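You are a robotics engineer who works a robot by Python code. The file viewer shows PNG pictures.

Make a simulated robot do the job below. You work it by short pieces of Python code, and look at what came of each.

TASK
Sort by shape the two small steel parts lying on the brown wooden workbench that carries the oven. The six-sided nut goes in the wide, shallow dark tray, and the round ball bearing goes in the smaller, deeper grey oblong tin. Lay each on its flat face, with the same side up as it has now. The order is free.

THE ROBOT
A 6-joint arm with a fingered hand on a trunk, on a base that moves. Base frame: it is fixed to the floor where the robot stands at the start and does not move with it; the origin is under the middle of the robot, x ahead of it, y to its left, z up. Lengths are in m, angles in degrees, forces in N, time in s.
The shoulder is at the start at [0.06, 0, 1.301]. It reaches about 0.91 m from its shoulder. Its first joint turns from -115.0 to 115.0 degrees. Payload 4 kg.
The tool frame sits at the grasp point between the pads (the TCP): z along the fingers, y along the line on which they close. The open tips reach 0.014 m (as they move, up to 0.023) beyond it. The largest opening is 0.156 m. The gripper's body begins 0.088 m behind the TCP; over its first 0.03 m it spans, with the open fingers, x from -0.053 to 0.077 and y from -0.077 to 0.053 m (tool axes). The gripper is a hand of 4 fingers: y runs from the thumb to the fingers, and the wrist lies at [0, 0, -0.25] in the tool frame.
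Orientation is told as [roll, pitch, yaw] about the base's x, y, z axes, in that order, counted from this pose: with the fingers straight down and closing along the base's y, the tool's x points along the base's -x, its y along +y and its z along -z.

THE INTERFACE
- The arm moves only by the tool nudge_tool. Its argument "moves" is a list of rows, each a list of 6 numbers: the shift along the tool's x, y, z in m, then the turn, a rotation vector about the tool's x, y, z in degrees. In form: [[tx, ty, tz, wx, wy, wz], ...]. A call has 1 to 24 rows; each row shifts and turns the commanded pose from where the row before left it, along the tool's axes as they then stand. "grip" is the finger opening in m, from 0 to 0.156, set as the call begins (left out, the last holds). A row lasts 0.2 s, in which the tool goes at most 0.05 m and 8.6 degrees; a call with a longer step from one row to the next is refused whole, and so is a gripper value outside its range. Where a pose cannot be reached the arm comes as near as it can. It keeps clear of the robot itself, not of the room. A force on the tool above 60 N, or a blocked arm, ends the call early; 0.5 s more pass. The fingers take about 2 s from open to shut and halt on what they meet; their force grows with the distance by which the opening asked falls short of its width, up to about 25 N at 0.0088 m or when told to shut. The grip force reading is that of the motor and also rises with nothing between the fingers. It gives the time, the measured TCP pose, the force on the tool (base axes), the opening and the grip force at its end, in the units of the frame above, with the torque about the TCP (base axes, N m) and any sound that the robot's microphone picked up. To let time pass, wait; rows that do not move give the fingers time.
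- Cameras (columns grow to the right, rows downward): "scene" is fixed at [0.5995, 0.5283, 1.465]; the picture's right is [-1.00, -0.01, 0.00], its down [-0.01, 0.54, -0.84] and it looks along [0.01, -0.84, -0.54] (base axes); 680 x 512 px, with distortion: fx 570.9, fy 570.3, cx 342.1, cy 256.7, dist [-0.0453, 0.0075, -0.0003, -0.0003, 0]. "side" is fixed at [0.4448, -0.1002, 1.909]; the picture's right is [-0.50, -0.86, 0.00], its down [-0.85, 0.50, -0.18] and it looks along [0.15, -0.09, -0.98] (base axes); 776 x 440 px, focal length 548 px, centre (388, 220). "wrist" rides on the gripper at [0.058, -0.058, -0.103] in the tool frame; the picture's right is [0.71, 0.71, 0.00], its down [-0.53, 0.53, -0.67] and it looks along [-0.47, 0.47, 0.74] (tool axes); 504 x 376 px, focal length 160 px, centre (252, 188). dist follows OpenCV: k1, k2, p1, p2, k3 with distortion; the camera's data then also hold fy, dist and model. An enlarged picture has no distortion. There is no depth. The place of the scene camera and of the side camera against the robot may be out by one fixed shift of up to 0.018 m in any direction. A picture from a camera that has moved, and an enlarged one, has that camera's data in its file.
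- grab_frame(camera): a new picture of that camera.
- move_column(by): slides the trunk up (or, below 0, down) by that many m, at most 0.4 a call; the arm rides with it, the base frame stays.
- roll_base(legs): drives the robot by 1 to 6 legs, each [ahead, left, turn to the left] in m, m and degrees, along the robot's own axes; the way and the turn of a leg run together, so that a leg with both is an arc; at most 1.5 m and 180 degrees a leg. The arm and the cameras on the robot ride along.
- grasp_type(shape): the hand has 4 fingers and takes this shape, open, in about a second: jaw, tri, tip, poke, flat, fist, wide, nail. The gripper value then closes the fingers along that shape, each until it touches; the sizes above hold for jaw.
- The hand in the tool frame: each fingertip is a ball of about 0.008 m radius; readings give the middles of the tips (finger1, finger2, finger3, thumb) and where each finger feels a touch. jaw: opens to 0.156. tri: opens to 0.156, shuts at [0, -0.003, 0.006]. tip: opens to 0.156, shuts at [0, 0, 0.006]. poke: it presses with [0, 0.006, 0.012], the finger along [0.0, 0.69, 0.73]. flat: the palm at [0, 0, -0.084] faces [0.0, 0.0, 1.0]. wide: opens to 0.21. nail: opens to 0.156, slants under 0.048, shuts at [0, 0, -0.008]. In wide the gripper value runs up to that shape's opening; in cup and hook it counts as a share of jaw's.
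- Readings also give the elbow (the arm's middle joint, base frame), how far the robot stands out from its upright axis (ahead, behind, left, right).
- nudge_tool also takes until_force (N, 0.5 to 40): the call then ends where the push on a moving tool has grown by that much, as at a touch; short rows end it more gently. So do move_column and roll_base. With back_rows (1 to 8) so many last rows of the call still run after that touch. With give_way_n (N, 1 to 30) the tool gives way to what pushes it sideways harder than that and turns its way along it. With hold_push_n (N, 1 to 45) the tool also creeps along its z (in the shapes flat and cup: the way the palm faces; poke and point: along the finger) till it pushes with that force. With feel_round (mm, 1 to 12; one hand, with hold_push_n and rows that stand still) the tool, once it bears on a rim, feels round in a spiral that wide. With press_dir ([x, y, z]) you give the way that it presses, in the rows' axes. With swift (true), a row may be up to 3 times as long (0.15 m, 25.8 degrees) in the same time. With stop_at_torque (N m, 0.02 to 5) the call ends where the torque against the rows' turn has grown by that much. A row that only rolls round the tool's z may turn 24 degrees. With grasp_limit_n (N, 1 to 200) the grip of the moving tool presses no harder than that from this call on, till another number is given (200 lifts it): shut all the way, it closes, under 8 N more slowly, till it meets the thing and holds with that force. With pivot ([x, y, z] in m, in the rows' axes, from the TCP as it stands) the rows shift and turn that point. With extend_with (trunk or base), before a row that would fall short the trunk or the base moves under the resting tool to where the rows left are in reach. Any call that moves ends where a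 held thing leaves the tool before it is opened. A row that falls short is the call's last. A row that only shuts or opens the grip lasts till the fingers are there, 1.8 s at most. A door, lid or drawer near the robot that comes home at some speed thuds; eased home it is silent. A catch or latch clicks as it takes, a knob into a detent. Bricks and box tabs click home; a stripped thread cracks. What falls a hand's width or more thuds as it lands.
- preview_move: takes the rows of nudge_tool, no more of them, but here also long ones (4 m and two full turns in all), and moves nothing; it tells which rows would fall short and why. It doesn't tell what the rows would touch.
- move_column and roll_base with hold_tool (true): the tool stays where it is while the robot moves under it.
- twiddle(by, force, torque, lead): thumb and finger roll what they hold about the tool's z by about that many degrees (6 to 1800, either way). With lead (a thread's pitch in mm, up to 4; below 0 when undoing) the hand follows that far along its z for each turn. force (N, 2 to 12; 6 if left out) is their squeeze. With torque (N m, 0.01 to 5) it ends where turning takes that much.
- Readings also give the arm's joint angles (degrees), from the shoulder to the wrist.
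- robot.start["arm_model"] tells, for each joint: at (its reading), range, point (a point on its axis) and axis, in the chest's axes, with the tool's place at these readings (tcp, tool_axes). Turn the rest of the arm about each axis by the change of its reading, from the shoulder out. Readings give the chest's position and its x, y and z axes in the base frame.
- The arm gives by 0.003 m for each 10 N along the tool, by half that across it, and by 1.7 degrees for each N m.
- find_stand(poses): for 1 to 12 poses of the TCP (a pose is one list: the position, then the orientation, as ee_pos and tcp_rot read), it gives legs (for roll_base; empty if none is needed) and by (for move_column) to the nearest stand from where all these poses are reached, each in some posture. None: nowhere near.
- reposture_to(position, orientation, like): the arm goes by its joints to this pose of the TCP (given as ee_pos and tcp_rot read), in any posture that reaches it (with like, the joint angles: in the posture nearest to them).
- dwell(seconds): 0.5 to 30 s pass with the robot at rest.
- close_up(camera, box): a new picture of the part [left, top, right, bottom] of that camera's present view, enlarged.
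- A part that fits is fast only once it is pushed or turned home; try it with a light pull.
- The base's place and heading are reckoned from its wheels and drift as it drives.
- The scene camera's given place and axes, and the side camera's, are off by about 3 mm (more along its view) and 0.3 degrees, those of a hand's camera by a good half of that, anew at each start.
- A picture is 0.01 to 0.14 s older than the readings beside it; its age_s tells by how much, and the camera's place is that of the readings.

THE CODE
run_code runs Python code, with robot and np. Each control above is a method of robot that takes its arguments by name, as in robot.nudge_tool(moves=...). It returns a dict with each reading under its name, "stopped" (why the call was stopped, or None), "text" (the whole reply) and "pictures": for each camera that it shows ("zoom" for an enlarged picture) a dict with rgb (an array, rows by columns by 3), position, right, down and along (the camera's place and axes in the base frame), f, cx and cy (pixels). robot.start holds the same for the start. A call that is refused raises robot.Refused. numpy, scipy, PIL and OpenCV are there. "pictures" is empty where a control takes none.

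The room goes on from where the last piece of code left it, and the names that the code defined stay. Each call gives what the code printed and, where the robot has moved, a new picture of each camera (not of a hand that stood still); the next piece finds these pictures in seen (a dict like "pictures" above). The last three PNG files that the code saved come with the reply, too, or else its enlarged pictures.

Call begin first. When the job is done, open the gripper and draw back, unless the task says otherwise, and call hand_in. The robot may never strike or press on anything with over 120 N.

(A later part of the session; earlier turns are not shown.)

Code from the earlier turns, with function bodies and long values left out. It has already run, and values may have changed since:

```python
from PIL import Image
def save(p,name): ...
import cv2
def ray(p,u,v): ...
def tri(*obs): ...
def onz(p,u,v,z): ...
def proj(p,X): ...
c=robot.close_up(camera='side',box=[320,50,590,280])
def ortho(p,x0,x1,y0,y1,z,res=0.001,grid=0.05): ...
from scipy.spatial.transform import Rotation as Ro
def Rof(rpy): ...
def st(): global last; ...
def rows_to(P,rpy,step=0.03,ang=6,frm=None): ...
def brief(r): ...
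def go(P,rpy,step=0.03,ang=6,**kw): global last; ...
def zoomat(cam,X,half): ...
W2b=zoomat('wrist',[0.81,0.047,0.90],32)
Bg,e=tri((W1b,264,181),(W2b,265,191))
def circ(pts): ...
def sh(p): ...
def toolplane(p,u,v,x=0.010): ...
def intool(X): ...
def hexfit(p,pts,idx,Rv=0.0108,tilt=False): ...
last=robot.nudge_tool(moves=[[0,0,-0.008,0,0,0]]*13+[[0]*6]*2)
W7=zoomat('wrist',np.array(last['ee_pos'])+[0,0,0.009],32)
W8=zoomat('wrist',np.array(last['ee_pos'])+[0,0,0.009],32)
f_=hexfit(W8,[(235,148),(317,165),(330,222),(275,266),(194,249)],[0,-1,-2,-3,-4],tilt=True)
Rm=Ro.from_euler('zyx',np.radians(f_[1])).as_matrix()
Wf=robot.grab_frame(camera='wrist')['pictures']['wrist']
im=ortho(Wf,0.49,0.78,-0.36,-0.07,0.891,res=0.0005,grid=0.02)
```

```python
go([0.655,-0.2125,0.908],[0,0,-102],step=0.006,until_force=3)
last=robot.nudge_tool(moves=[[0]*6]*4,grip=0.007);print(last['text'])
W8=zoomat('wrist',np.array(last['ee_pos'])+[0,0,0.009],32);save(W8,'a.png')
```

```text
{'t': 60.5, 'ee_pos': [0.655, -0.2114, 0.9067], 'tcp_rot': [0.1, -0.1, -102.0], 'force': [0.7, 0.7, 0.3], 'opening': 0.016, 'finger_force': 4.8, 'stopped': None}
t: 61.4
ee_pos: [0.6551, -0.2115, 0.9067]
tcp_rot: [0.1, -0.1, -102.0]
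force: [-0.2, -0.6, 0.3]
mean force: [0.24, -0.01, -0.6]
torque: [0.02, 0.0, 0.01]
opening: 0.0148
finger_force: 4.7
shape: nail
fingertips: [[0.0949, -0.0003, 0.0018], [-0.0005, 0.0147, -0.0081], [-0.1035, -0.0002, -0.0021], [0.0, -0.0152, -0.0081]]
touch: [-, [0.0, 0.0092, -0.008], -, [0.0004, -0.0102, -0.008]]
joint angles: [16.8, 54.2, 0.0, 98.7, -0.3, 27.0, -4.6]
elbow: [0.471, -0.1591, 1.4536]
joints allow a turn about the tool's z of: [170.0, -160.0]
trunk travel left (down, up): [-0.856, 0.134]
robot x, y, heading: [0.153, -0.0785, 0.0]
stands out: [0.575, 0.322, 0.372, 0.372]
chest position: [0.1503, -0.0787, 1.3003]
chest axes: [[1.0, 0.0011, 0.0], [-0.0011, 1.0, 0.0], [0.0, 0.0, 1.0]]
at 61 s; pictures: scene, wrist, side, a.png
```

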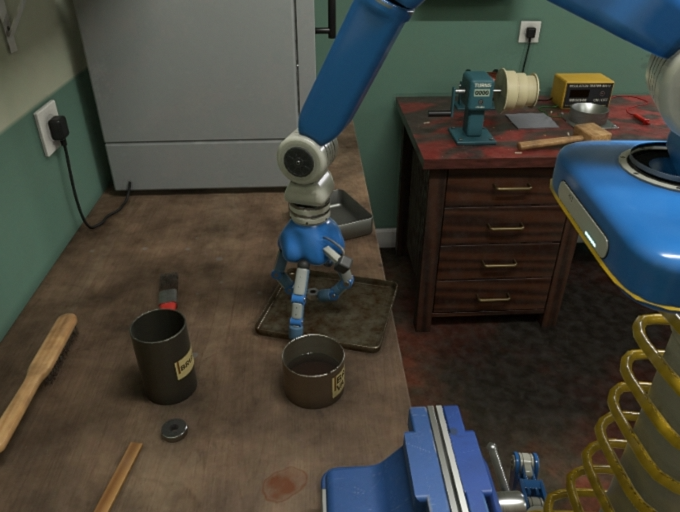

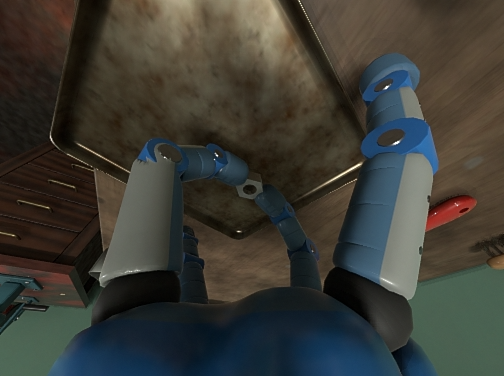

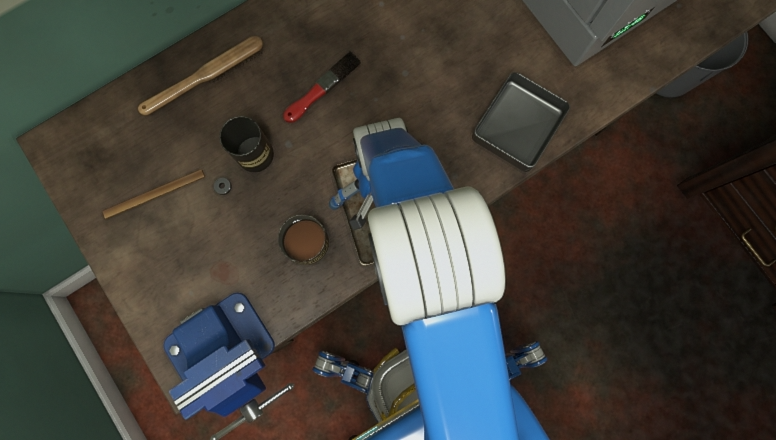

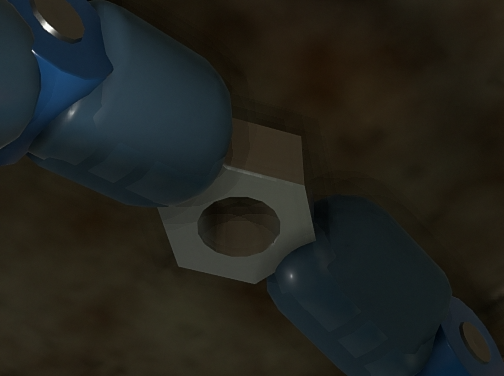

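```python
Rp=Rof([0,0,-12])@Ro.from_euler('y',-4.5,degrees=True).as_matrix()
go([0.64,-0.21,0.94],[0,0,-102],step=0.01)
go([0.589,-0.203,0.94],Rp,step=0.01,ang=6);st()
go([0.589,-0.203,0.905],Rp,step=0.007,until_force=3);print(last['text'])
for tip in last['fingertips']: print(np.array(last['ee_pos'])+Rof(last['tcp_rot'])@np.array(tip))
W8=zoomat('wrist',np.array(last['ee_pos'])+[0,0,0.009],32);save(W8,'a.png')
save(zoomat('scene',np.array(last['ee_pos'])+[0,0,0.0],75),'b.png')
```

```text
{'t': 62.7, 'ee_pos': [0.6401, -0.2096, 0.9394], 'tcp_rot': [-0.4, 0.2, -101.8], 'force': [0.3, -0.1, 0.0], 'opening': 0.0148, 'finger_force': 4.3, 'stopped': None}
{'t': 66.2, 'ee_pos': [0.5886, -0.204, 0.9418], 'tcp_rot': [-0.2, -4.7, -12.1], 'force': [0.8, -0.2, 0.3], 'opening': 0.0152, 'finger_force': 5.4, 'stopped': None}
{'t': 68.8, 'ee_pos': [0.5882, -0.2025, 0.9045], 'tcp_rot': [0.4, -4.5, -11.7], 'force': [0.0, -0.7, -0.5], 'opening': 0.0152, 'finger_force': 5.0, 'stopped': None}
t: 68.8
ee_pos: [0.5882, -0.2025, 0.9045]
tcp_rot: [0.4, -4.5, -11.7]
force: [0.0, -0.7, -0.5]
torque: [0.02, 0.0, -0.01]
opening: 0.0152
finger_force: 5.0
shape: nail
fingertips: [[0.0949, -0.0003, 0.0018], [0.0001, 0.0148, -0.0079], [-0.1035, -0.0002, -0.0021], [0.0, -0.0152, -0.0081]]
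touch: [-, [-0.0004, 0.0086, -0.008], -, [0.0004, -0.0104, -0.008]]
joint angles: [18.9, 47.7, 0.0, 117.4, 5.0, 10.6, -102.0]
elbow: [0.4515, -0.1608, 1.4827]
joints allow a turn about the tool's z of: [270.0, -70.0]
trunk travel left (down, up): [-0.856, 0.134]
robot x, y, heading: [0.153, -0.0785, 0.0]
stands out: [0.552, 0.322, 0.372, 0.372]
chest position: [0.1502, -0.0787, 1.3003]
chest axes: [[1.0, 0.0011, 0.0001], [-0.0011, 1.0, 0.0], [-0.0001, 0.0, 1.0]]
[ 0.4956 -0.1836  0.8953]
[ 0.5905 -0.1879  0.9125]
[ 0.689  -0.2236  0.9147]
[ 0.5845 -0.2173  0.9125]
at 69 s; pictures: scene, wrist, side, a.png, b.png
```

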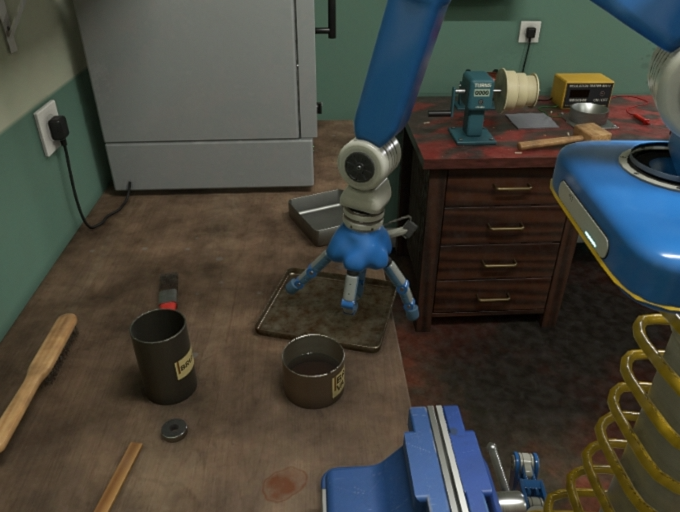

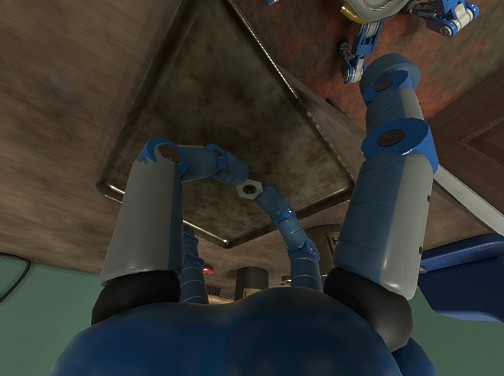

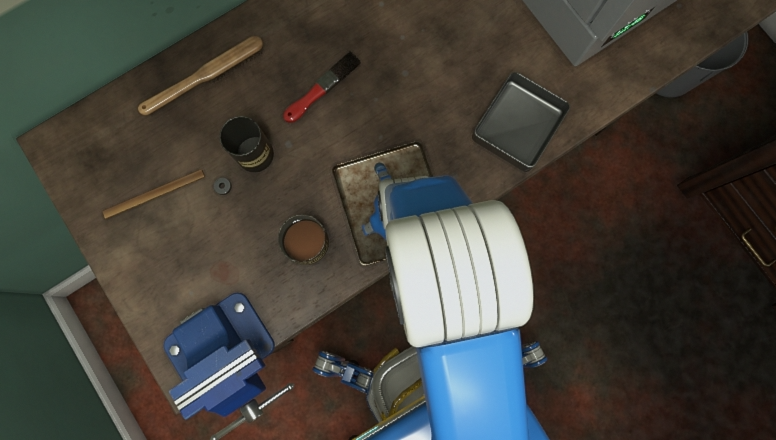

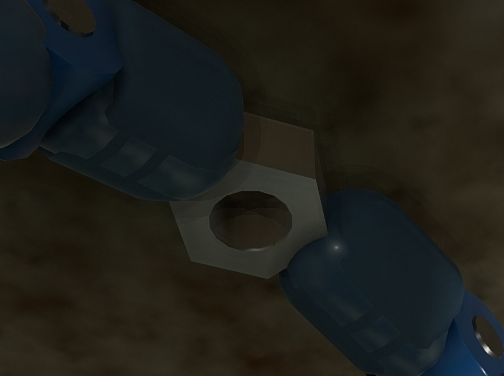

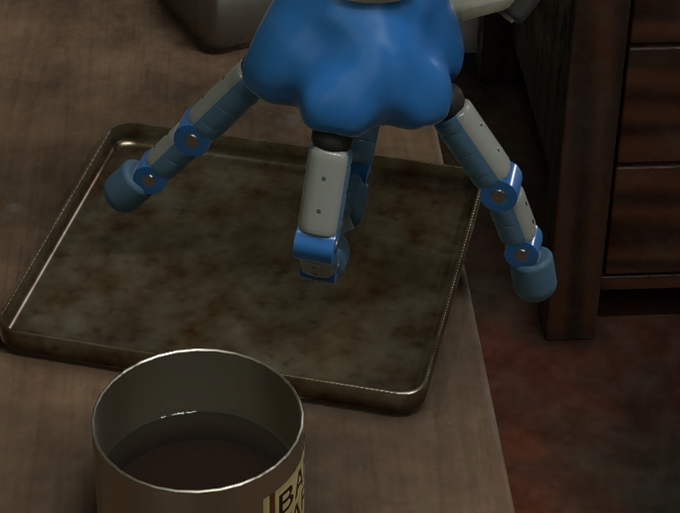

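```python
def wrows(d,n):
    v=Rof(last['tcp_rot']).T@np.array(d);return [[float(v[0]),float(v[1]),float(v[2]),0,0,0]]*n
last=robot.nudge_tool(moves=wrows([0,0,-0.003],5)+wrows([0,0,-0.001],14),until_force=2.5);print(last['text'])
W9=zoomat('wrist',np.array(last['ee_pos'])+[0,0,0.009],40);save(W9,'a.png')
save(zoomat('scene',np.array(last['ee_pos'])+[0,0,0.01],65),'b.png')
```

```text
t: 72.0
ee_pos: [0.5889, -0.202, 0.8833]
tcp_rot: [0.4, -4.5, -11.7]
force: [0.0, 0.8, 0.4]
torque: [-0.02, -0.05, 0.0]
opening: 0.0162
finger_force: 4.9
shape: nail
fingertips: [[0.0949, -0.0003, 0.0018], [0.0001, 0.0148, -0.0079], [-0.1035, -0.0002, -0.0021], [0.0, -0.0152, -0.0081]]
touch: [-, [0.0001, 0.009, -0.0074], -, [-0.0001, -0.0104, -0.0076]]
joint angles: [18.8, 51.4, 0.0, 115.5, 6.0, 8.8, -102.9]
elbow: [0.4603, -0.1623, 1.4647]
joints allow a turn about the tool's z of: [270.0, -70.0]
trunk travel left (down, up): [-0.856, 0.134]
robot x, y, heading: [0.153, -0.0785, 0.0]
stands out: [0.552, 0.322, 0.372, 0.372]
chest position: [0.1502, -0.0786, 1.3002]
chest axes: [[1.0, 0.0011, 0.0001], [-0.0011, 1.0, -0.0001], [-0.0001, 0.0001, 1.0]]
stopped in row 13: the force on the tool changed by as much as was asked; the commanded pose now lies on the row's line, as far along as the tool got
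at 72 s; pictures: scene, wrist, side, a.png, b.png
```

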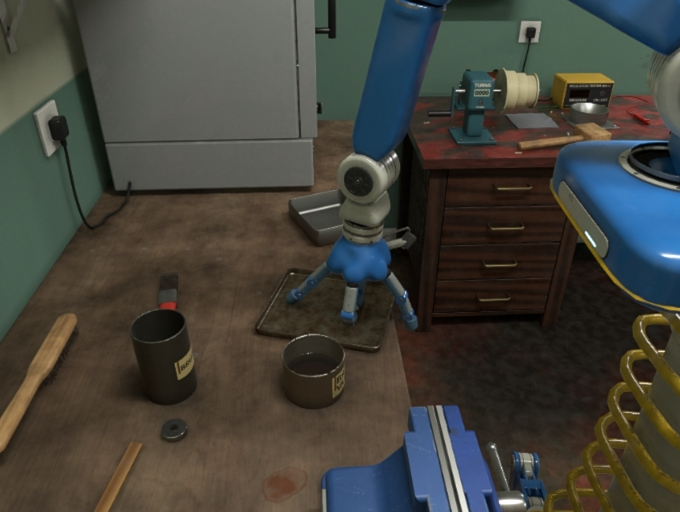

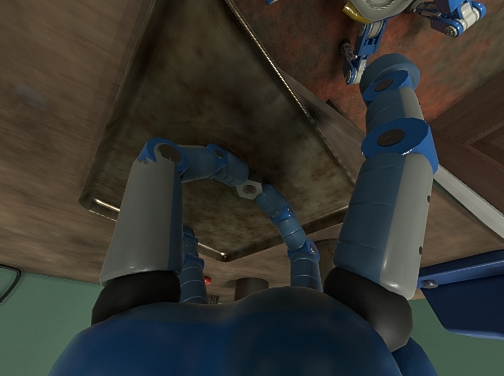

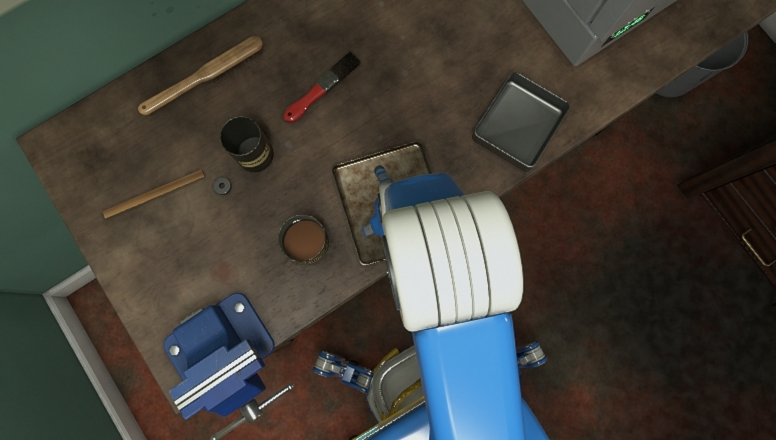

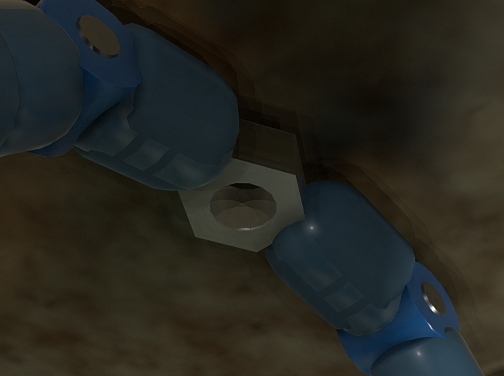

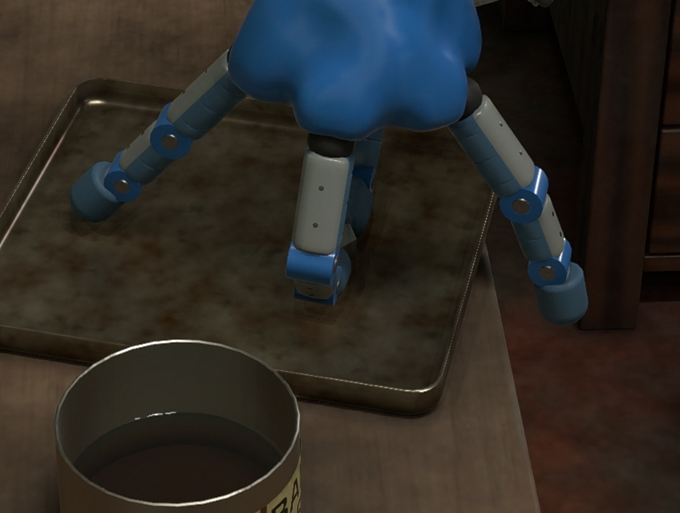

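```python
last=robot.nudge_tool(moves=[[0]*6]*5,grip=0.032);print(last['text'])
W9=zoomat('wrist',np.array(last['ee_pos'])+[0,0,0.009],40);save(W9,'a.png')
last=robot.nudge_tool(moves=wrows([0,0,0.004],5)+wrows([0,0,0.012],8));brief(last)
save(zoomat('scene',[0.589,-0.202,0.89],45),'b.png')
```

```text
t: 73.9
ee_pos: [0.5889, -0.2022, 0.8838]
tcp_rot: [0.3, -4.5, -11.8]
force: [0.7, 0.2, 1.2]
mean force: [0.09, -0.02, 0.83]
torque: [-0.03, 0.01, -0.03]
opening: 0.0325
finger_force: 0.1
shape: nail
fingertips: [[0.1154, -0.0005, -0.011], [0.0006, 0.0234, -0.0079], [-0.1131, -0.0002, -0.0088], [0.0001, -0.0242, -0.0082]]
touch: [-, -, -, [0.0037, -0.0189, -0.0003]]
joint angles: [18.8, 51.3, 0.0, 115.6, 5.7, 8.8, -102.6]
elbow: [0.4594, -0.1608, 1.4643]
joints allow a turn about the tool's z of: [270.0, -70.0]
trunk travel left (down, up): [-0.856, 0.134]
robot x, y, heading: [0.153, -0.0785, 0.0]
stands out: [0.561, 0.322, 0.372, 0.372]
chest position: [0.1502, -0.0787, 1.3003]
chest axes: [[1.0, 0.0011, 0.0001], [-0.0011, 1.0, 0.0], [-0.0001, 0.0, 1.0]]
{'t': 76.9, 'ee_pos': [0.5892, -0.2036, 0.9996], 'tcp_rot': [0.4, -4.6, -11.8], 'force': [0.6, 0.5, -0.5], 'opening': 0.0324, 'finger_force': 0.0, 'stopped': None}
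at 77 s; pictures: scene, wrist, side, a.png, b.png
```

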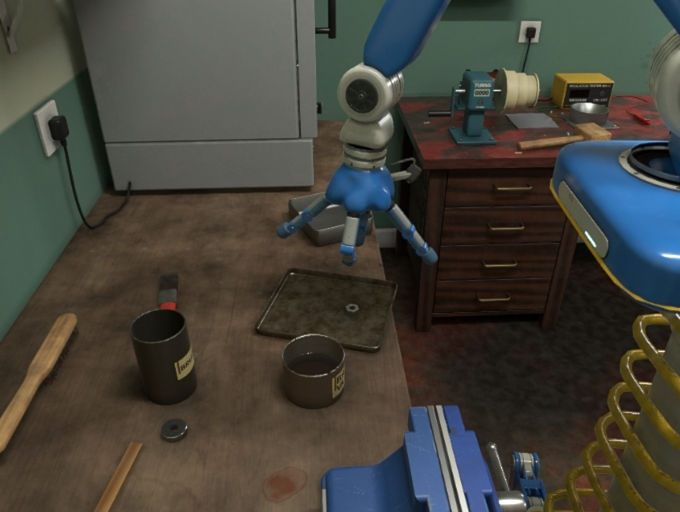

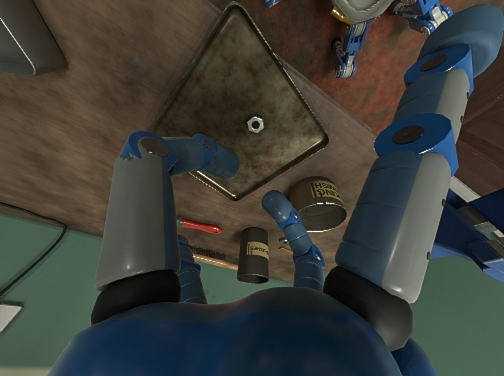

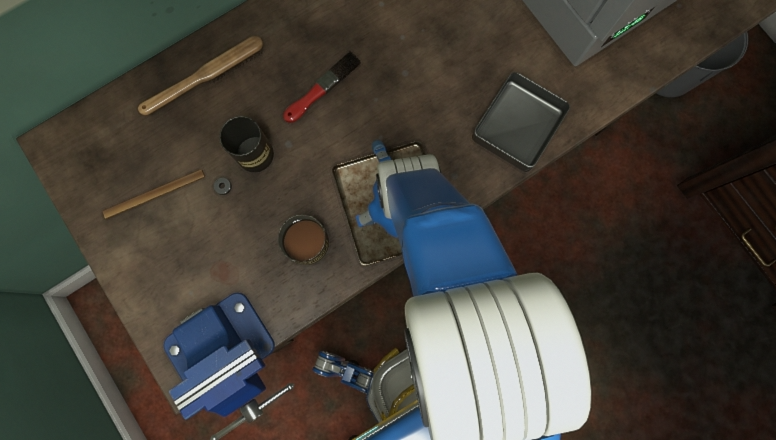

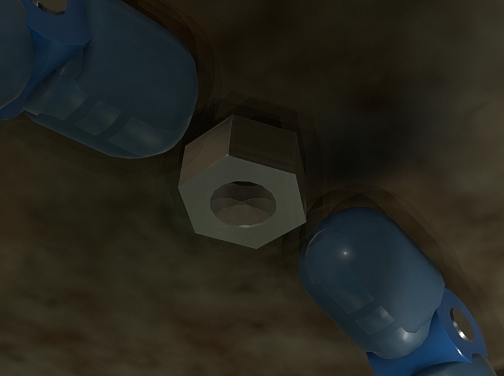

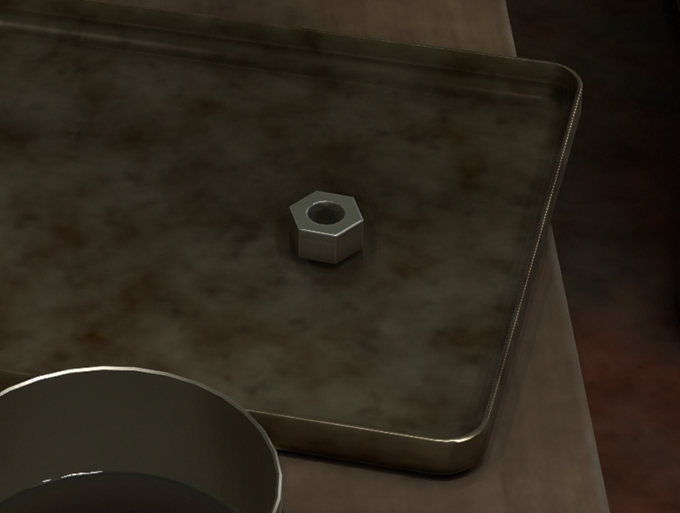

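```python
print('brg circle',circ([onz(W2b,u,v,0.8915) for u,v in [(214,203),(225,168),(250,149),(275,145),(303,154),(315,180),(305,210),(280,230),(255,235),(226,226)]]))
for z in (0.879,0.881,0.883):
    X=np.array([Bg[0],Bg[1],z]);ring=np.array([proj(W2b,X+0.016*np.array([np.cos(t),np.sin(t),0])) for t in np.linspace(0,6.28,60)]);print(z,ring[:,1].min())
go([0.62,-0.17,1.13],[0,0,-50])
last=robot.grasp_type(shape='jaw')
last=robot.nudge_tool(moves=[[0]*6]*4,grip=0.05)
last=robot.move_column(by=-0.07);brief(last);st()
go([0.76,0.02,1.06],[0,0,-116.2]);st()
go([Bg[0]-0.003,Bg[1]+0.008,1.03],[0,0,-116.2],step=0.015);st();print(last['text'])
V1=zoomat('wrist',Bg,40);save(V1,'a.png');print(proj(V1,Bg))
save(zoomat('scene',np.array(last['ee_pos'])+[0,0,0.0],100),'b.png')
```

```text
brg circle (array([0.8174, 0.0474]), np.float64(0.01624186634666624))
0.879 126.52896099648058
0.881 129.1488211611366
0.883 131.79456142234636
{'t': 78.9, 'ee_pos': [0.6187, -0.1677, 1.13], 'tcp_rot': [-0.1, 0.1, -50.0], 'force': [0.6, -1.3, 0.2], 'opening': 0.0324, 'finger_force': 0.0, 'stopped': None}
{'t': 84.1, 'ee_pos': [0.6195, -0.1682, 1.0612], 'tcp_rot': [-0.1, 0.1, -50.0], 'force': [0.1, 0.4, 0.0], 'opening': 0.0507, 'finger_force': 0.0, 'stopped': None}
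{'t': 87.4, 'ee_pos': [0.7603, 0.0204, 1.0575], 'tcp_rot': [-0.2, -0.1, -116.3], 'force': [-0.1, -0.1, -0.4], 'opening': 0.0507, 'finger_force': 0.1, 'stopped': None}
{'t': 89.3, 'ee_pos': [0.815, 0.0552, 1.0317], 'tcp_rot': [0.1, 0.0, -116.2], 'force': [-0.3, 0.0, -0.6], 'opening': 0.0507, 'finger_force': 0.0, 'stopped': None}
t: 89.8
ee_pos: [0.8148, 0.055, 1.0318]
tcp_rot: [0.1, 0.1, -116.2]
force: [-1.4, -0.1, 0.4]
mean force: [-0.15, 0.24, -0.11]
torque: [-0.04, -0.02, -0.01]
opening: 0.0507
finger_force: 0.0
shape: jaw
fingertips: [[0.0325, 0.0003, 0.0059], [-0.0001, 0.0328, 0.0051], [-0.0331, 0.0003, 0.0047], [0.0003, -0.0328, 0.0058]]
joint angles: [-12.3, 56.5, 0.0, 54.2, 0.0, 69.2, 38.6]
elbow: [0.4829, -0.017, 1.3701]
trunk travel left (down, up): [-0.786, 0.204]
robot x, y, heading: [0.153, -0.0785, 0.0]
stands out: [0.734, 0.322, 0.372, 0.372]
chest position: [0.15, -0.0781, 1.231]
chest axes: [[1.0, 0.0012, -0.0002], [-0.0012, 1.0, -0.0001], [0.0002, 0.0001, 1.0]]
[254.7891 190.9157]
at 90 s; pictures: scene, wrist, side, a.png, b.png
```

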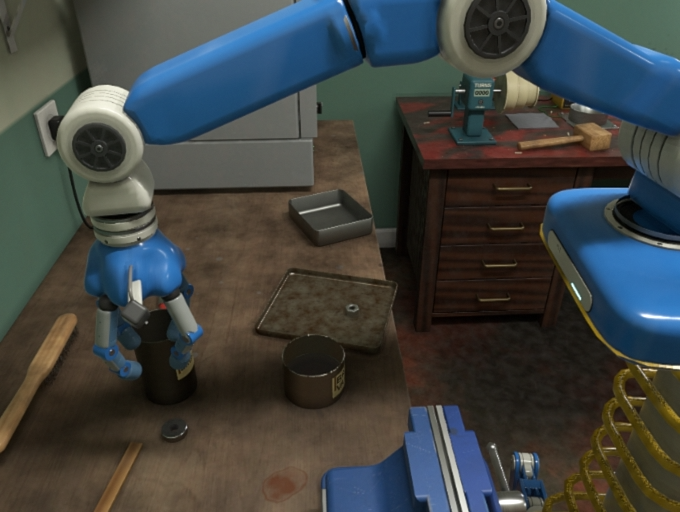

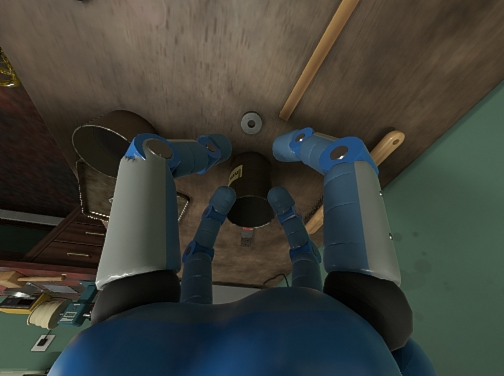

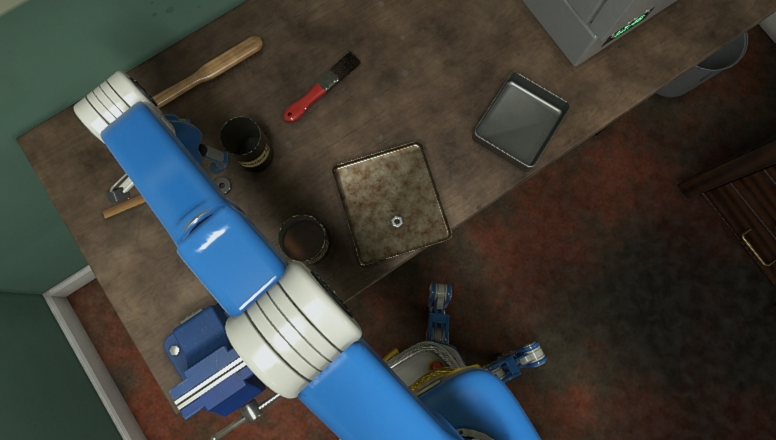

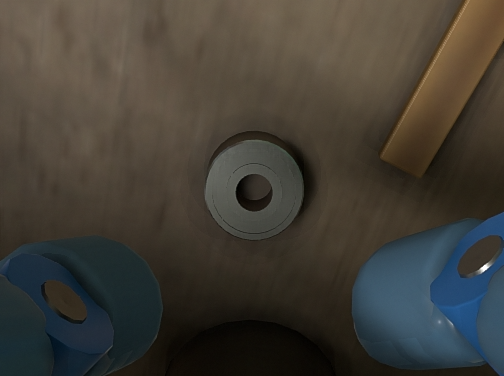

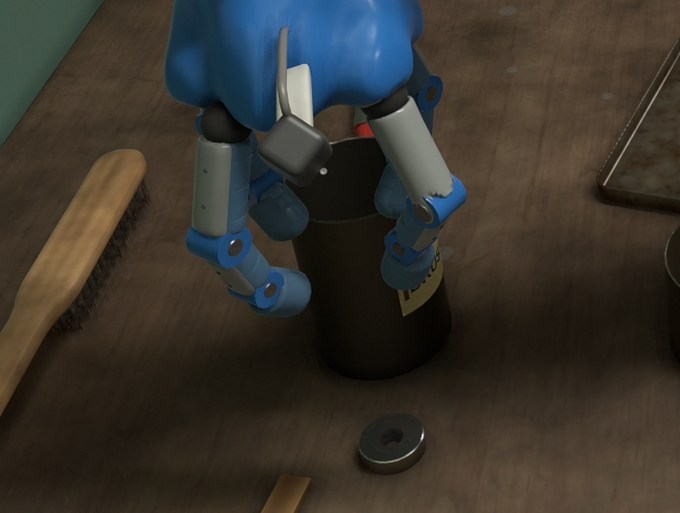

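```python
Bg=onz(V1,254,191,0.891);print(Bg)
Cb=np.array([0.8455,-0.0355]);aw=Bg[:2]-Cb;aw/=np.linalg.norm(aw);aw=np.r_[aw,0]
go(np.r_[Bg[:2],0.915]+0.008*aw,[0,0,-116.2],step=0.007,until_force=2.5);st();brief(last)
G1=zoomat('side',[0.83,0.0,0.98],40);save(G1,'a.png')
V2=zoomat('wrist',Bg+[0.01,-0.03,0.02],80);save(V2,'b.png')
```

```text
[0.817  0.0473 0.891 ]
{'t': 95.0, 'ee_pos': [0.815, 0.0548, 0.9139], 'tcp_rot': [0.3, -0.5, -116.2], 'force': [-0.2, -0.4, -0.2], 'opening': 0.0507, 'finger_force': 0.0, 'stopped': None}
{'t': 95.5, 'ee_pos': [0.8149, 0.0546, 0.914], 'tcp_rot': [0.3, -0.5, -116.2], 'force': [0.8, 0.5, -0.2], 'opening': 0.0507, 'finger_force': 0.0, 'stopped': None}
at 95 s; pictures: scene, wrist, side, a.png, b.png
```

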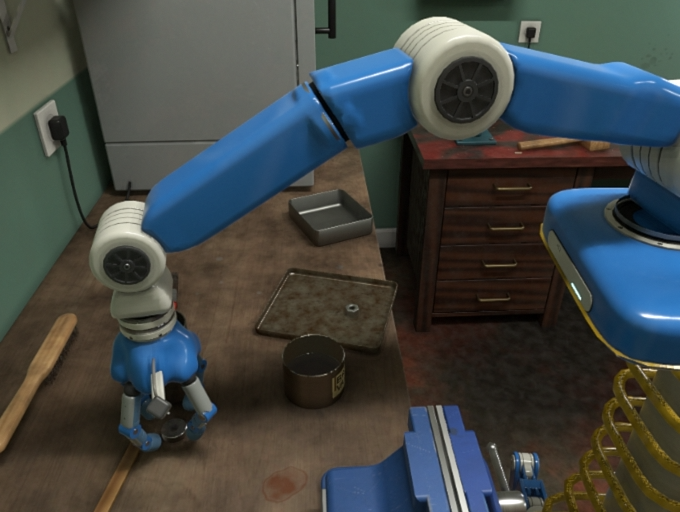

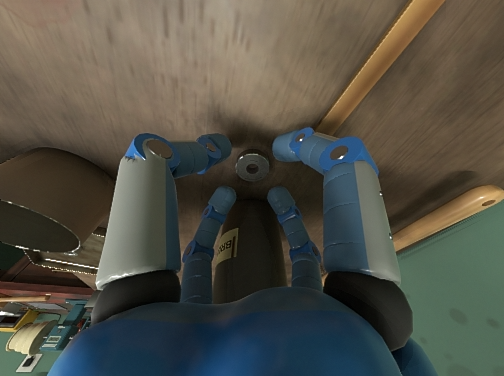

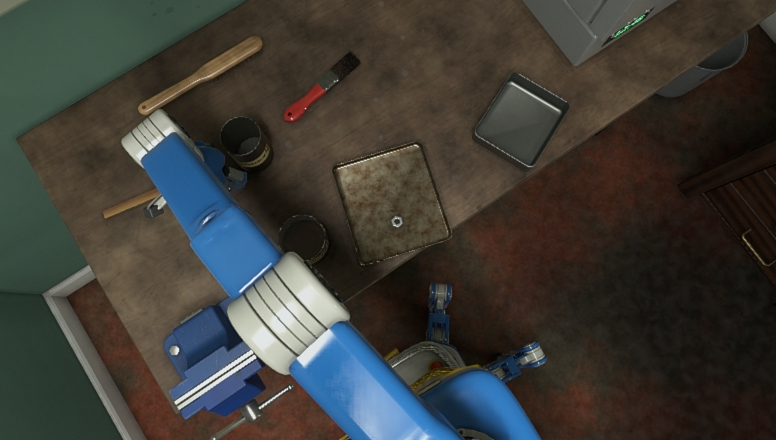

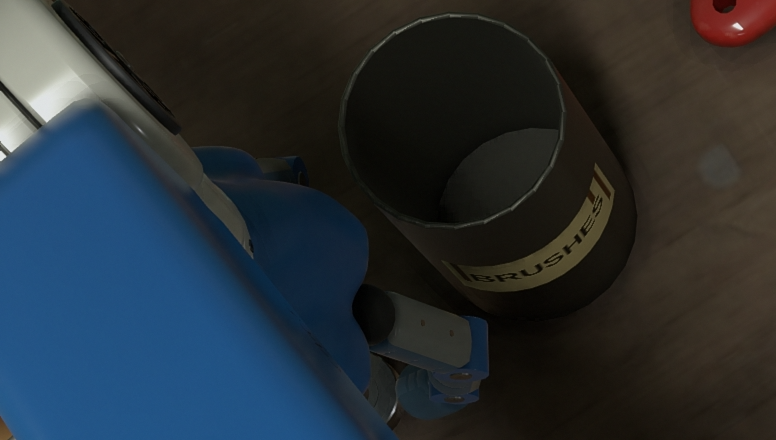

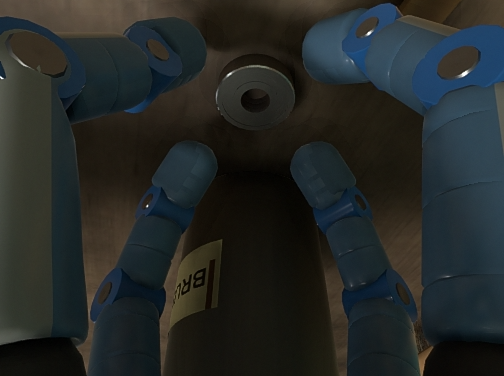

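```python
print(onz(V2,255,99,0.891))
ax=np.cross([0,0,1],aw)
Rg=Ro.from_rotvec(np.radians(1.0)*ax).as_matrix()@Rof([0,0,-116.2])
go(np.r_[Bg[:2],0.907]+0.004*aw,Rg,step=0.003,until_force=2.5);st();brief(last)
last=robot.nudge_tool(moves=wrows([0,0,-0.002],4)+wrows([0,0,-0.001],10),until_force=2.5);print(last['text'])
G1=zoomat('side',[0.83,0.0,0.98],40);save(G1,'a.png')
V3=zoomat('wrist',Bg,50);save(V3,'b.png')
```

```text
[0.8174 0.0485 0.891 ]
{'t': 96.5, 'ee_pos': [0.8142, 0.051, 0.9071], 'tcp_rot': [0.3, -0.5, -116.2], 'force': [0.6, 0.2, 0.2], 'opening': 0.0507, 'finger_force': 0.0, 'stopped': None}
{'t': 97.0, 'ee_pos': [0.8143, 0.051, 0.9073], 'tcp_rot': [0.3, -0.5, -116.2], 'force': [-0.3, -0.1, -0.7], 'opening': 0.0507, 'finger_force': 0.1, 'stopped': None}
t: 99.7
ee_pos: [0.814, 0.0507, 0.8961]
tcp_rot: [0.3, -0.5, -116.2]
force: [0.1, -0.9, -0.7]
torque: [0.01, -0.01, -0.01]
opening: 0.0507
finger_force: 0.1
shape: jaw
fingertips: [[0.0325, 0.0003, 0.0059], [-0.0001, 0.0328, 0.0051], [-0.0331, 0.0003, 0.0047], [0.0003, -0.0328, 0.0058]]
joint angles: [-12.1, 69.9, 0.0, 52.5, -0.6, 57.6, 38.7]
elbow: [0.5069, -0.0132, 1.3033]
joints allow a turn about the tool's z of: [130.0, -210.0]
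trunk travel left (down, up): [-0.785, 0.205]
robot x, y, heading: [0.153, -0.0785, 0.0]
stands out: [0.734, 0.322, 0.372, 0.372]
chest position: [0.1494, -0.0779, 1.2312]
chest axes: [[1.0, 0.0011, 0.0001], [-0.0011, 1.0, 0.0], [-0.0001, 0.0, 1.0]]
stopped in row 11: the force on the tool changed by as much as was asked; the commanded pose now lies on the row's line, as far along as the tool got
at 100 s; pictures: scene, wrist, side, a.png, b.png
```

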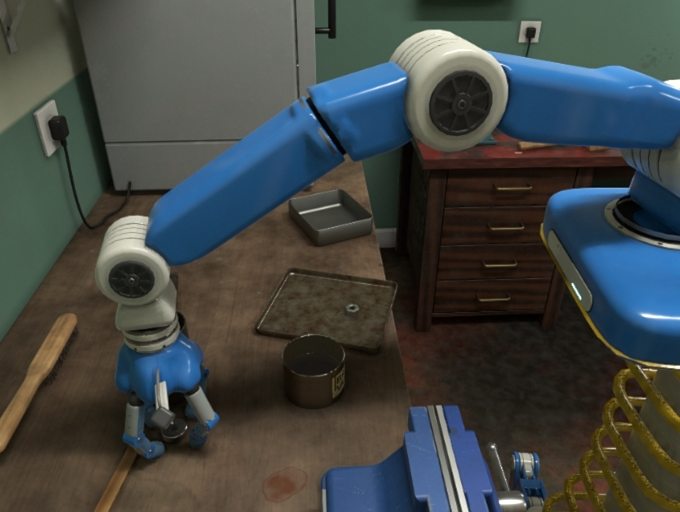

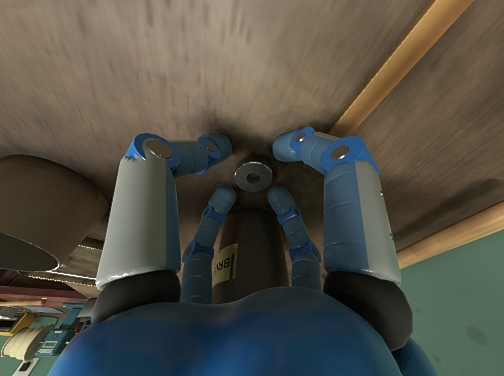

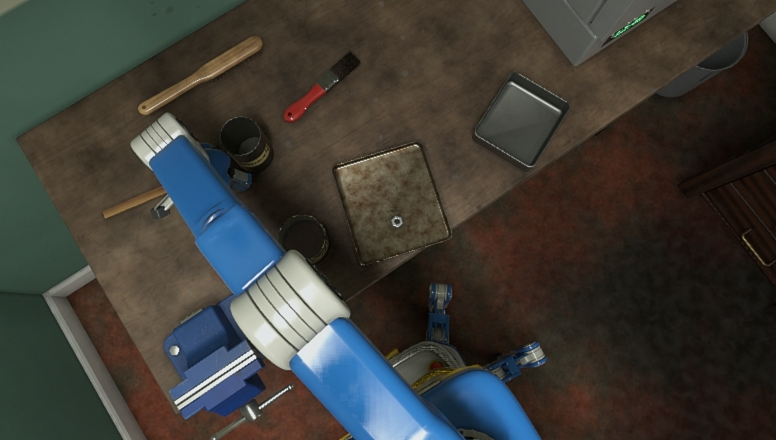

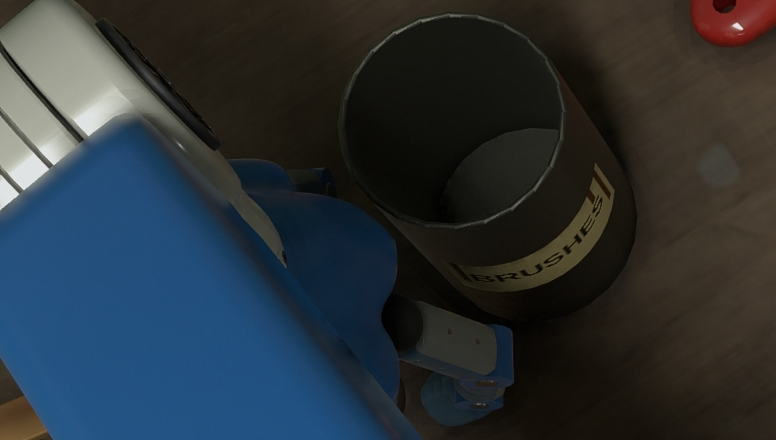

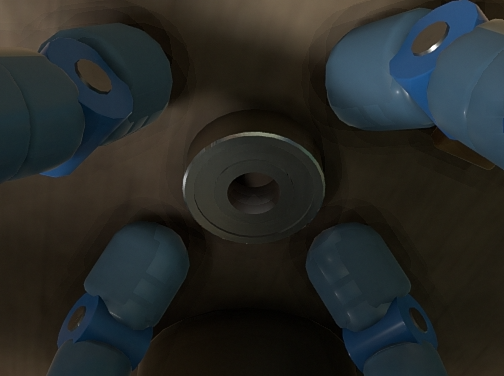

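```python
last=robot.nudge_tool(moves=wrows([0,0,-0.0005],2)+[[0]*6]*3);print(last['ee_pos'],last.get('mean force'),last.get('touch'))
if last['mean force'][2]<0.8:
    last=robot.nudge_tool(moves=wrows([0,0,-0.0005],1)+[[0]*6]*3);print(last['ee_pos'],last.get('mean force'),last.get('touch'))
last=robot.nudge_tool(moves=[[0]*6]*6,grip=0.02,grasp_limit_n=8);print(last['text'])
V3=zoomat('wrist',Bg,45);save(V3,'b.png')
G1=zoomat('side',[0.83,0.0,0.98],40);save(G1,'a.png')
```

```text
[0.8144, 0.0516, 0.8956] [0.02, -0.23, 2.55] [[0.032, -0.0026, 0.0151], None, None, None]
t: 102.8
ee_pos: [0.814, 0.0504, 0.8939]
tcp_rot: [0.3, -0.4, -116.1]
force: [-0.9, -0.5, 0.8]
mean force: [0.31, 0.05, 1.83]
torque: [0.03, 0.02, 0.01]
opening: 0.0306
finger_force: 7.7
shape: jaw
fingertips: [[0.0213, -0.0004, 0.0051], [-0.0001, 0.0213, 0.0057], [-0.0214, -0.0003, 0.0061], [-0.0002, -0.0226, 0.0054]]
touch: [[0.0162, 0.0, 0.0065], [-0.001, 0.016, 0.006], [-0.0155, -0.0012, 0.0062], [0.0008, -0.0164, 0.0062]]
joint angles: [-12.1, 69.9, 0.0, 52.7, -0.6, 57.4, 38.7]
elbow: [0.5059, -0.0133, 1.301]
joints allow a turn about the tool's z of: [130.0, -210.0]
trunk travel left (down, up): [-0.785, 0.205]
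robot x, y, heading: [0.153, -0.0785, 0.0]
stands out: [0.726, 0.322, 0.372, 0.372]
chest position: [0.1495, -0.0779, 1.2313]
chest axes: [[1.0, 0.0011, 0.0001], [-0.0011, 1.0, 0.0], [-0.0001, 0.0, 1.0]]
at 103 s; pictures: scene, wrist, side, b.png, a.png
```

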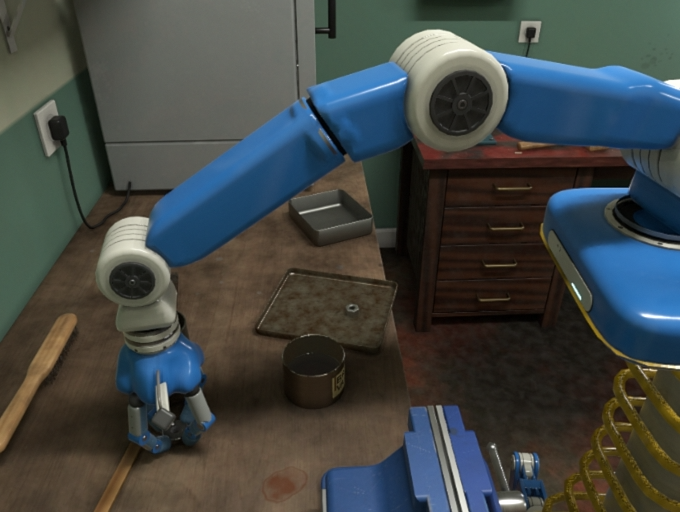

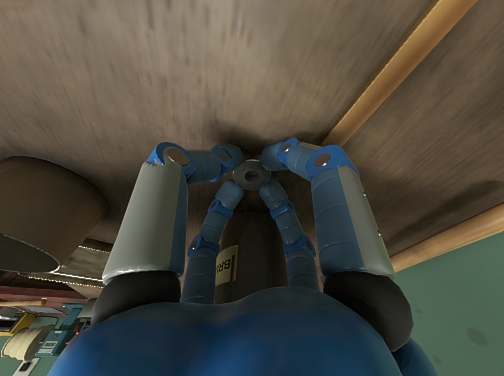

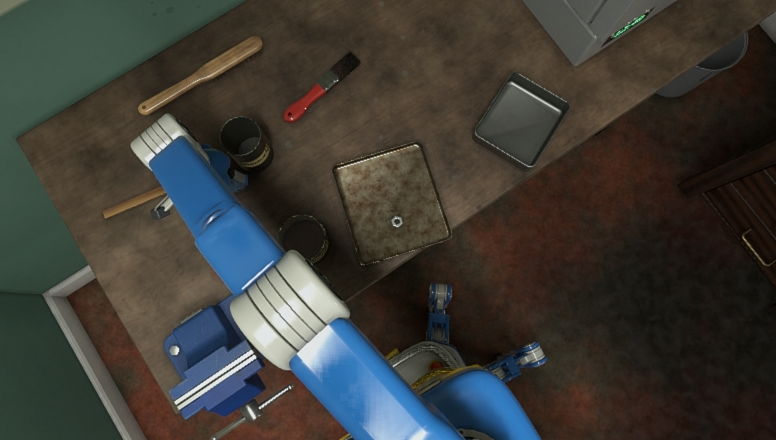

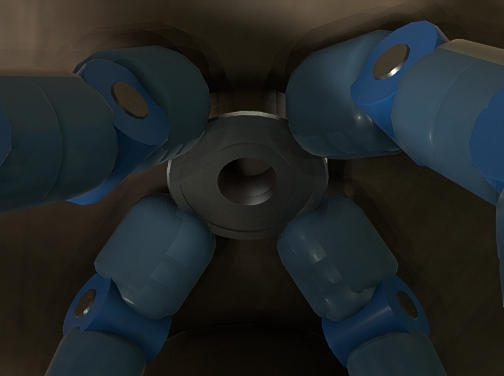

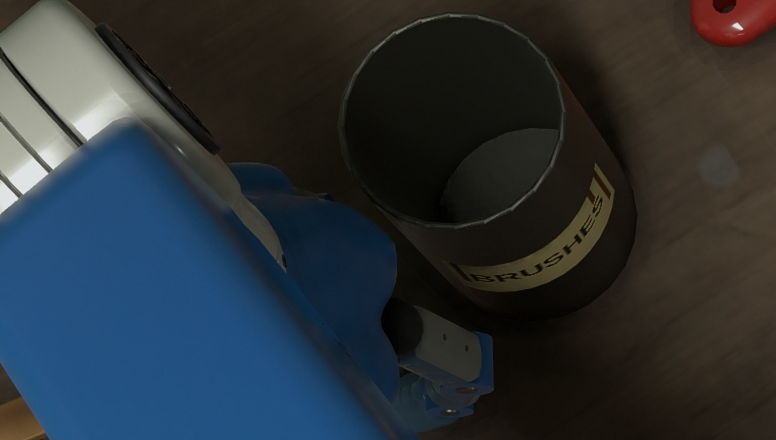

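```python
last=robot.nudge_tool(moves=wrows([0,0,0.003],2)+wrows(np.array([0,0,0.005])+0.002*aw,3)+[[0]*6]*3);print(last['text'])
V4=zoomat('wrist',np.array(last['ee_pos'])+[0,0,-0.003],45);save(V4,'b.png')
save(zoomat('scene',np.array(last['ee_pos']),45),'a.png')
```

```text
t: 104.5
ee_pos: [0.8135, 0.0571, 0.915]
tcp_rot: [0.3, -0.4, -116.1]
force: [0.1, -0.8, -0.1]
mean force: [0.05, 0.06, -0.64]
torque: [-0.01, 0.03, -0.02]
opening: 0.0302
finger_force: 7.7
shape: jaw
fingertips: [[0.0222, -0.0011, 0.0053], [0.0009, 0.0216, 0.006], [-0.0214, -0.0003, 0.0061], [0.0, -0.0207, 0.0051]]
touch: [[0.0161, -0.0011, 0.006], [-0.0008, 0.0163, 0.0065], [-0.015, 0.0, 0.0059], [0.0001, -0.016, 0.0054]]
joint angles: [-12.7, 67.3, 0.0, 54.0, -0.6, 58.8, 39.3]
elbow: [0.5021, -0.012, 1.3161]
joints allow a turn about the tool's z of: [130.0, -210.0]
trunk travel left (down, up): [-0.785, 0.205]
robot x, y, heading: [0.153, -0.0785, 0.0]
stands out: [0.725, 0.322, 0.372, 0.372]
chest position: [0.1497, -0.078, 1.2313]
chest axes: [[1.0, 0.0011, -0.0001], [-0.0011, 1.0, 0.0001], [0.0001, -0.0001, 1.0]]
at 105 s; pictures: scene, wrist, side, b.png, a.png
```

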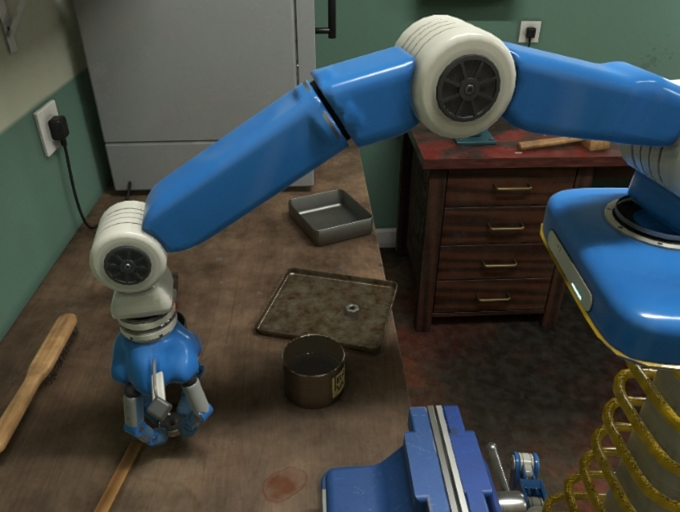

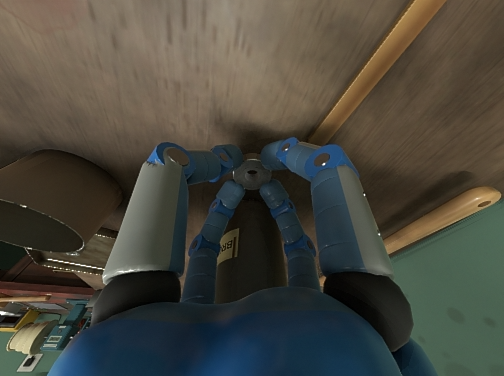

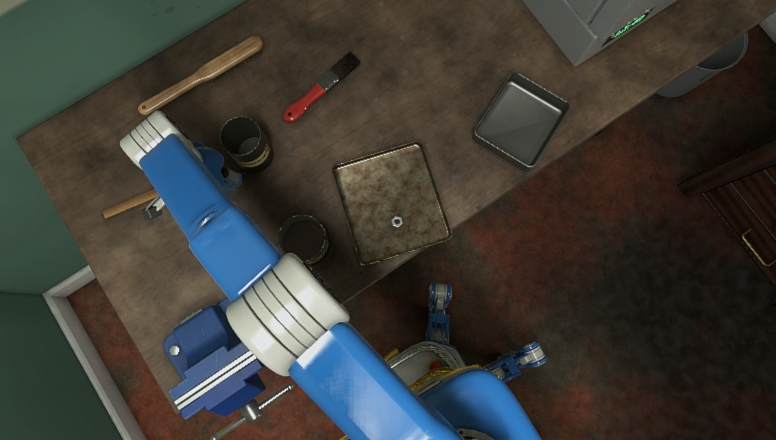

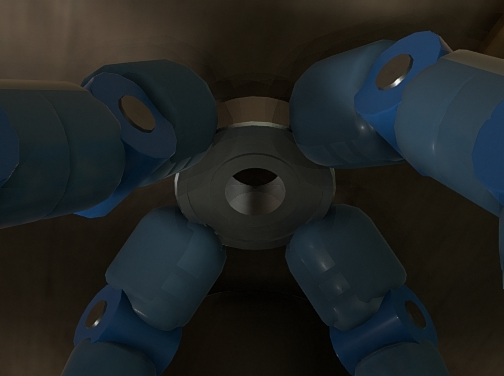

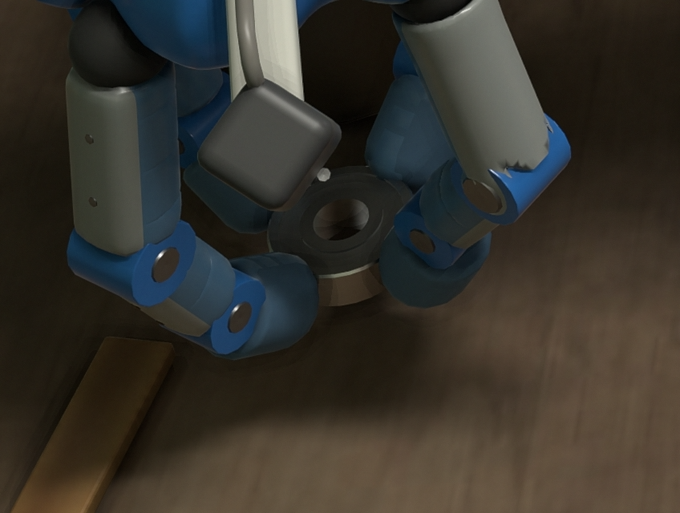

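```python
go([0.806,0.075,1.04],[0,0,-116],step=0.009)
print(last.get('touch'))
go([0.75,0.04,1.04],[0,0,-116],step=0.015)
go([0.745,-0.25,1.02],[0,0,-112],step=0.02)
go([0.638,-0.502,0.99],[0,0,-108.5],step=0.018);st();print(last['text'])
Wf=robot.grab_frame(camera='wrist')['pictures']['wrist']
Image.fromarray(ortho(Wf,0.52,0.76,-0.62,-0.38,0.917,res=0.0005,grid=0.02)).save('a.png')
Image.fromarray(ortho(sh(c['pictures']['zoom']),0.52,0.76,-0.62,-0.38,0.917,res=0.0005,grid=0.02)).save('b.png')
save(zoomat('scene',np.array(last['ee_pos'])+[0,0,-0.03],60),'c.png')
```

```text
{'t': 107.9, 'ee_pos': [0.8053, 0.0748, 1.0398], 'tcp_rot': [0.2, 0.1, -116.2], 'force': [0.4, -0.3, -0.7], 'opening': 0.0295, 'finger_force': 7.6, 'stopped': None}
[[0.0158, 0.0002, 0.0062], [0.0001, 0.0146, 0.006], [-0.0152, -0.0003, 0.006], [-0.0002, -0.0157, 0.0044]]
{'t': 109.4, 'ee_pos': [0.7512, 0.0394, 1.041], 'tcp_rot': [-0.2, 0.0, -115.7], 'force': [0.1, 0.3, -0.7], 'opening': 0.0295, 'finger_force': 8.3, 'stopped': None}
{'t': 112.9, 'ee_pos': [0.7423, -0.2493, 1.0203], 'tcp_rot': [0.2, 0.0, -112.0], 'force': [-0.5, 0.2, 0.0], 'opening': 0.0298, 'finger_force': 8.0, 'stopped': None}
{'t': 116.6, 'ee_pos': [0.6381, -0.5038, 0.9912], 'tcp_rot': [-0.1, -0.1, -109.0], 'force': [-0.1, -0.2, -0.7], 'opening': 0.0298, 'finger_force': 7.7, 'stopped': None}
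t: 117.1
ee_pos: [0.6382, -0.5036, 0.9915]
tcp_rot: [-0.1, -0.2, -109.0]
force: [-0.1, -0.5, -0.2]
mean force: [-0.05, -0.28, -0.29]
torque: [-0.01, -0.01, 0.0]
opening: 0.0301
finger_force: 8.5
shape: jaw
fingertips: [[0.0209, 0.0, 0.0054], [0.0, 0.0212, 0.0063], [-0.0214, -0.0003, 0.0061], [0.0, -0.0207, 0.0051]]
touch: [[0.0161, -0.0002, 0.0049], [0.0001, 0.016, 0.0057], [-0.0154, 0.0004, 0.0062], [-0.0002, -0.0156, 0.0053]]
joint angles: [44.8, 56.0, 0.0, 62.2, -0.4, 61.9, -25.6]
elbow: [0.4092, -0.2741, 1.3756]
trunk travel left (down, up): [-0.785, 0.205]
robot x, y, heading: [0.153, -0.0785, 0.0]
stands out: [0.551, 0.322, 0.372, 0.488]
chest position: [0.1497, -0.0776, 1.23]
chest axes: [[1.0, 0.0011, -0.0003], [-0.0011, 1.0, -0.0003], [0.0003, 0.0003, 1.0]]
at 117 s; pictures: scene, wrist, side, a.png, b.png, c.png
```

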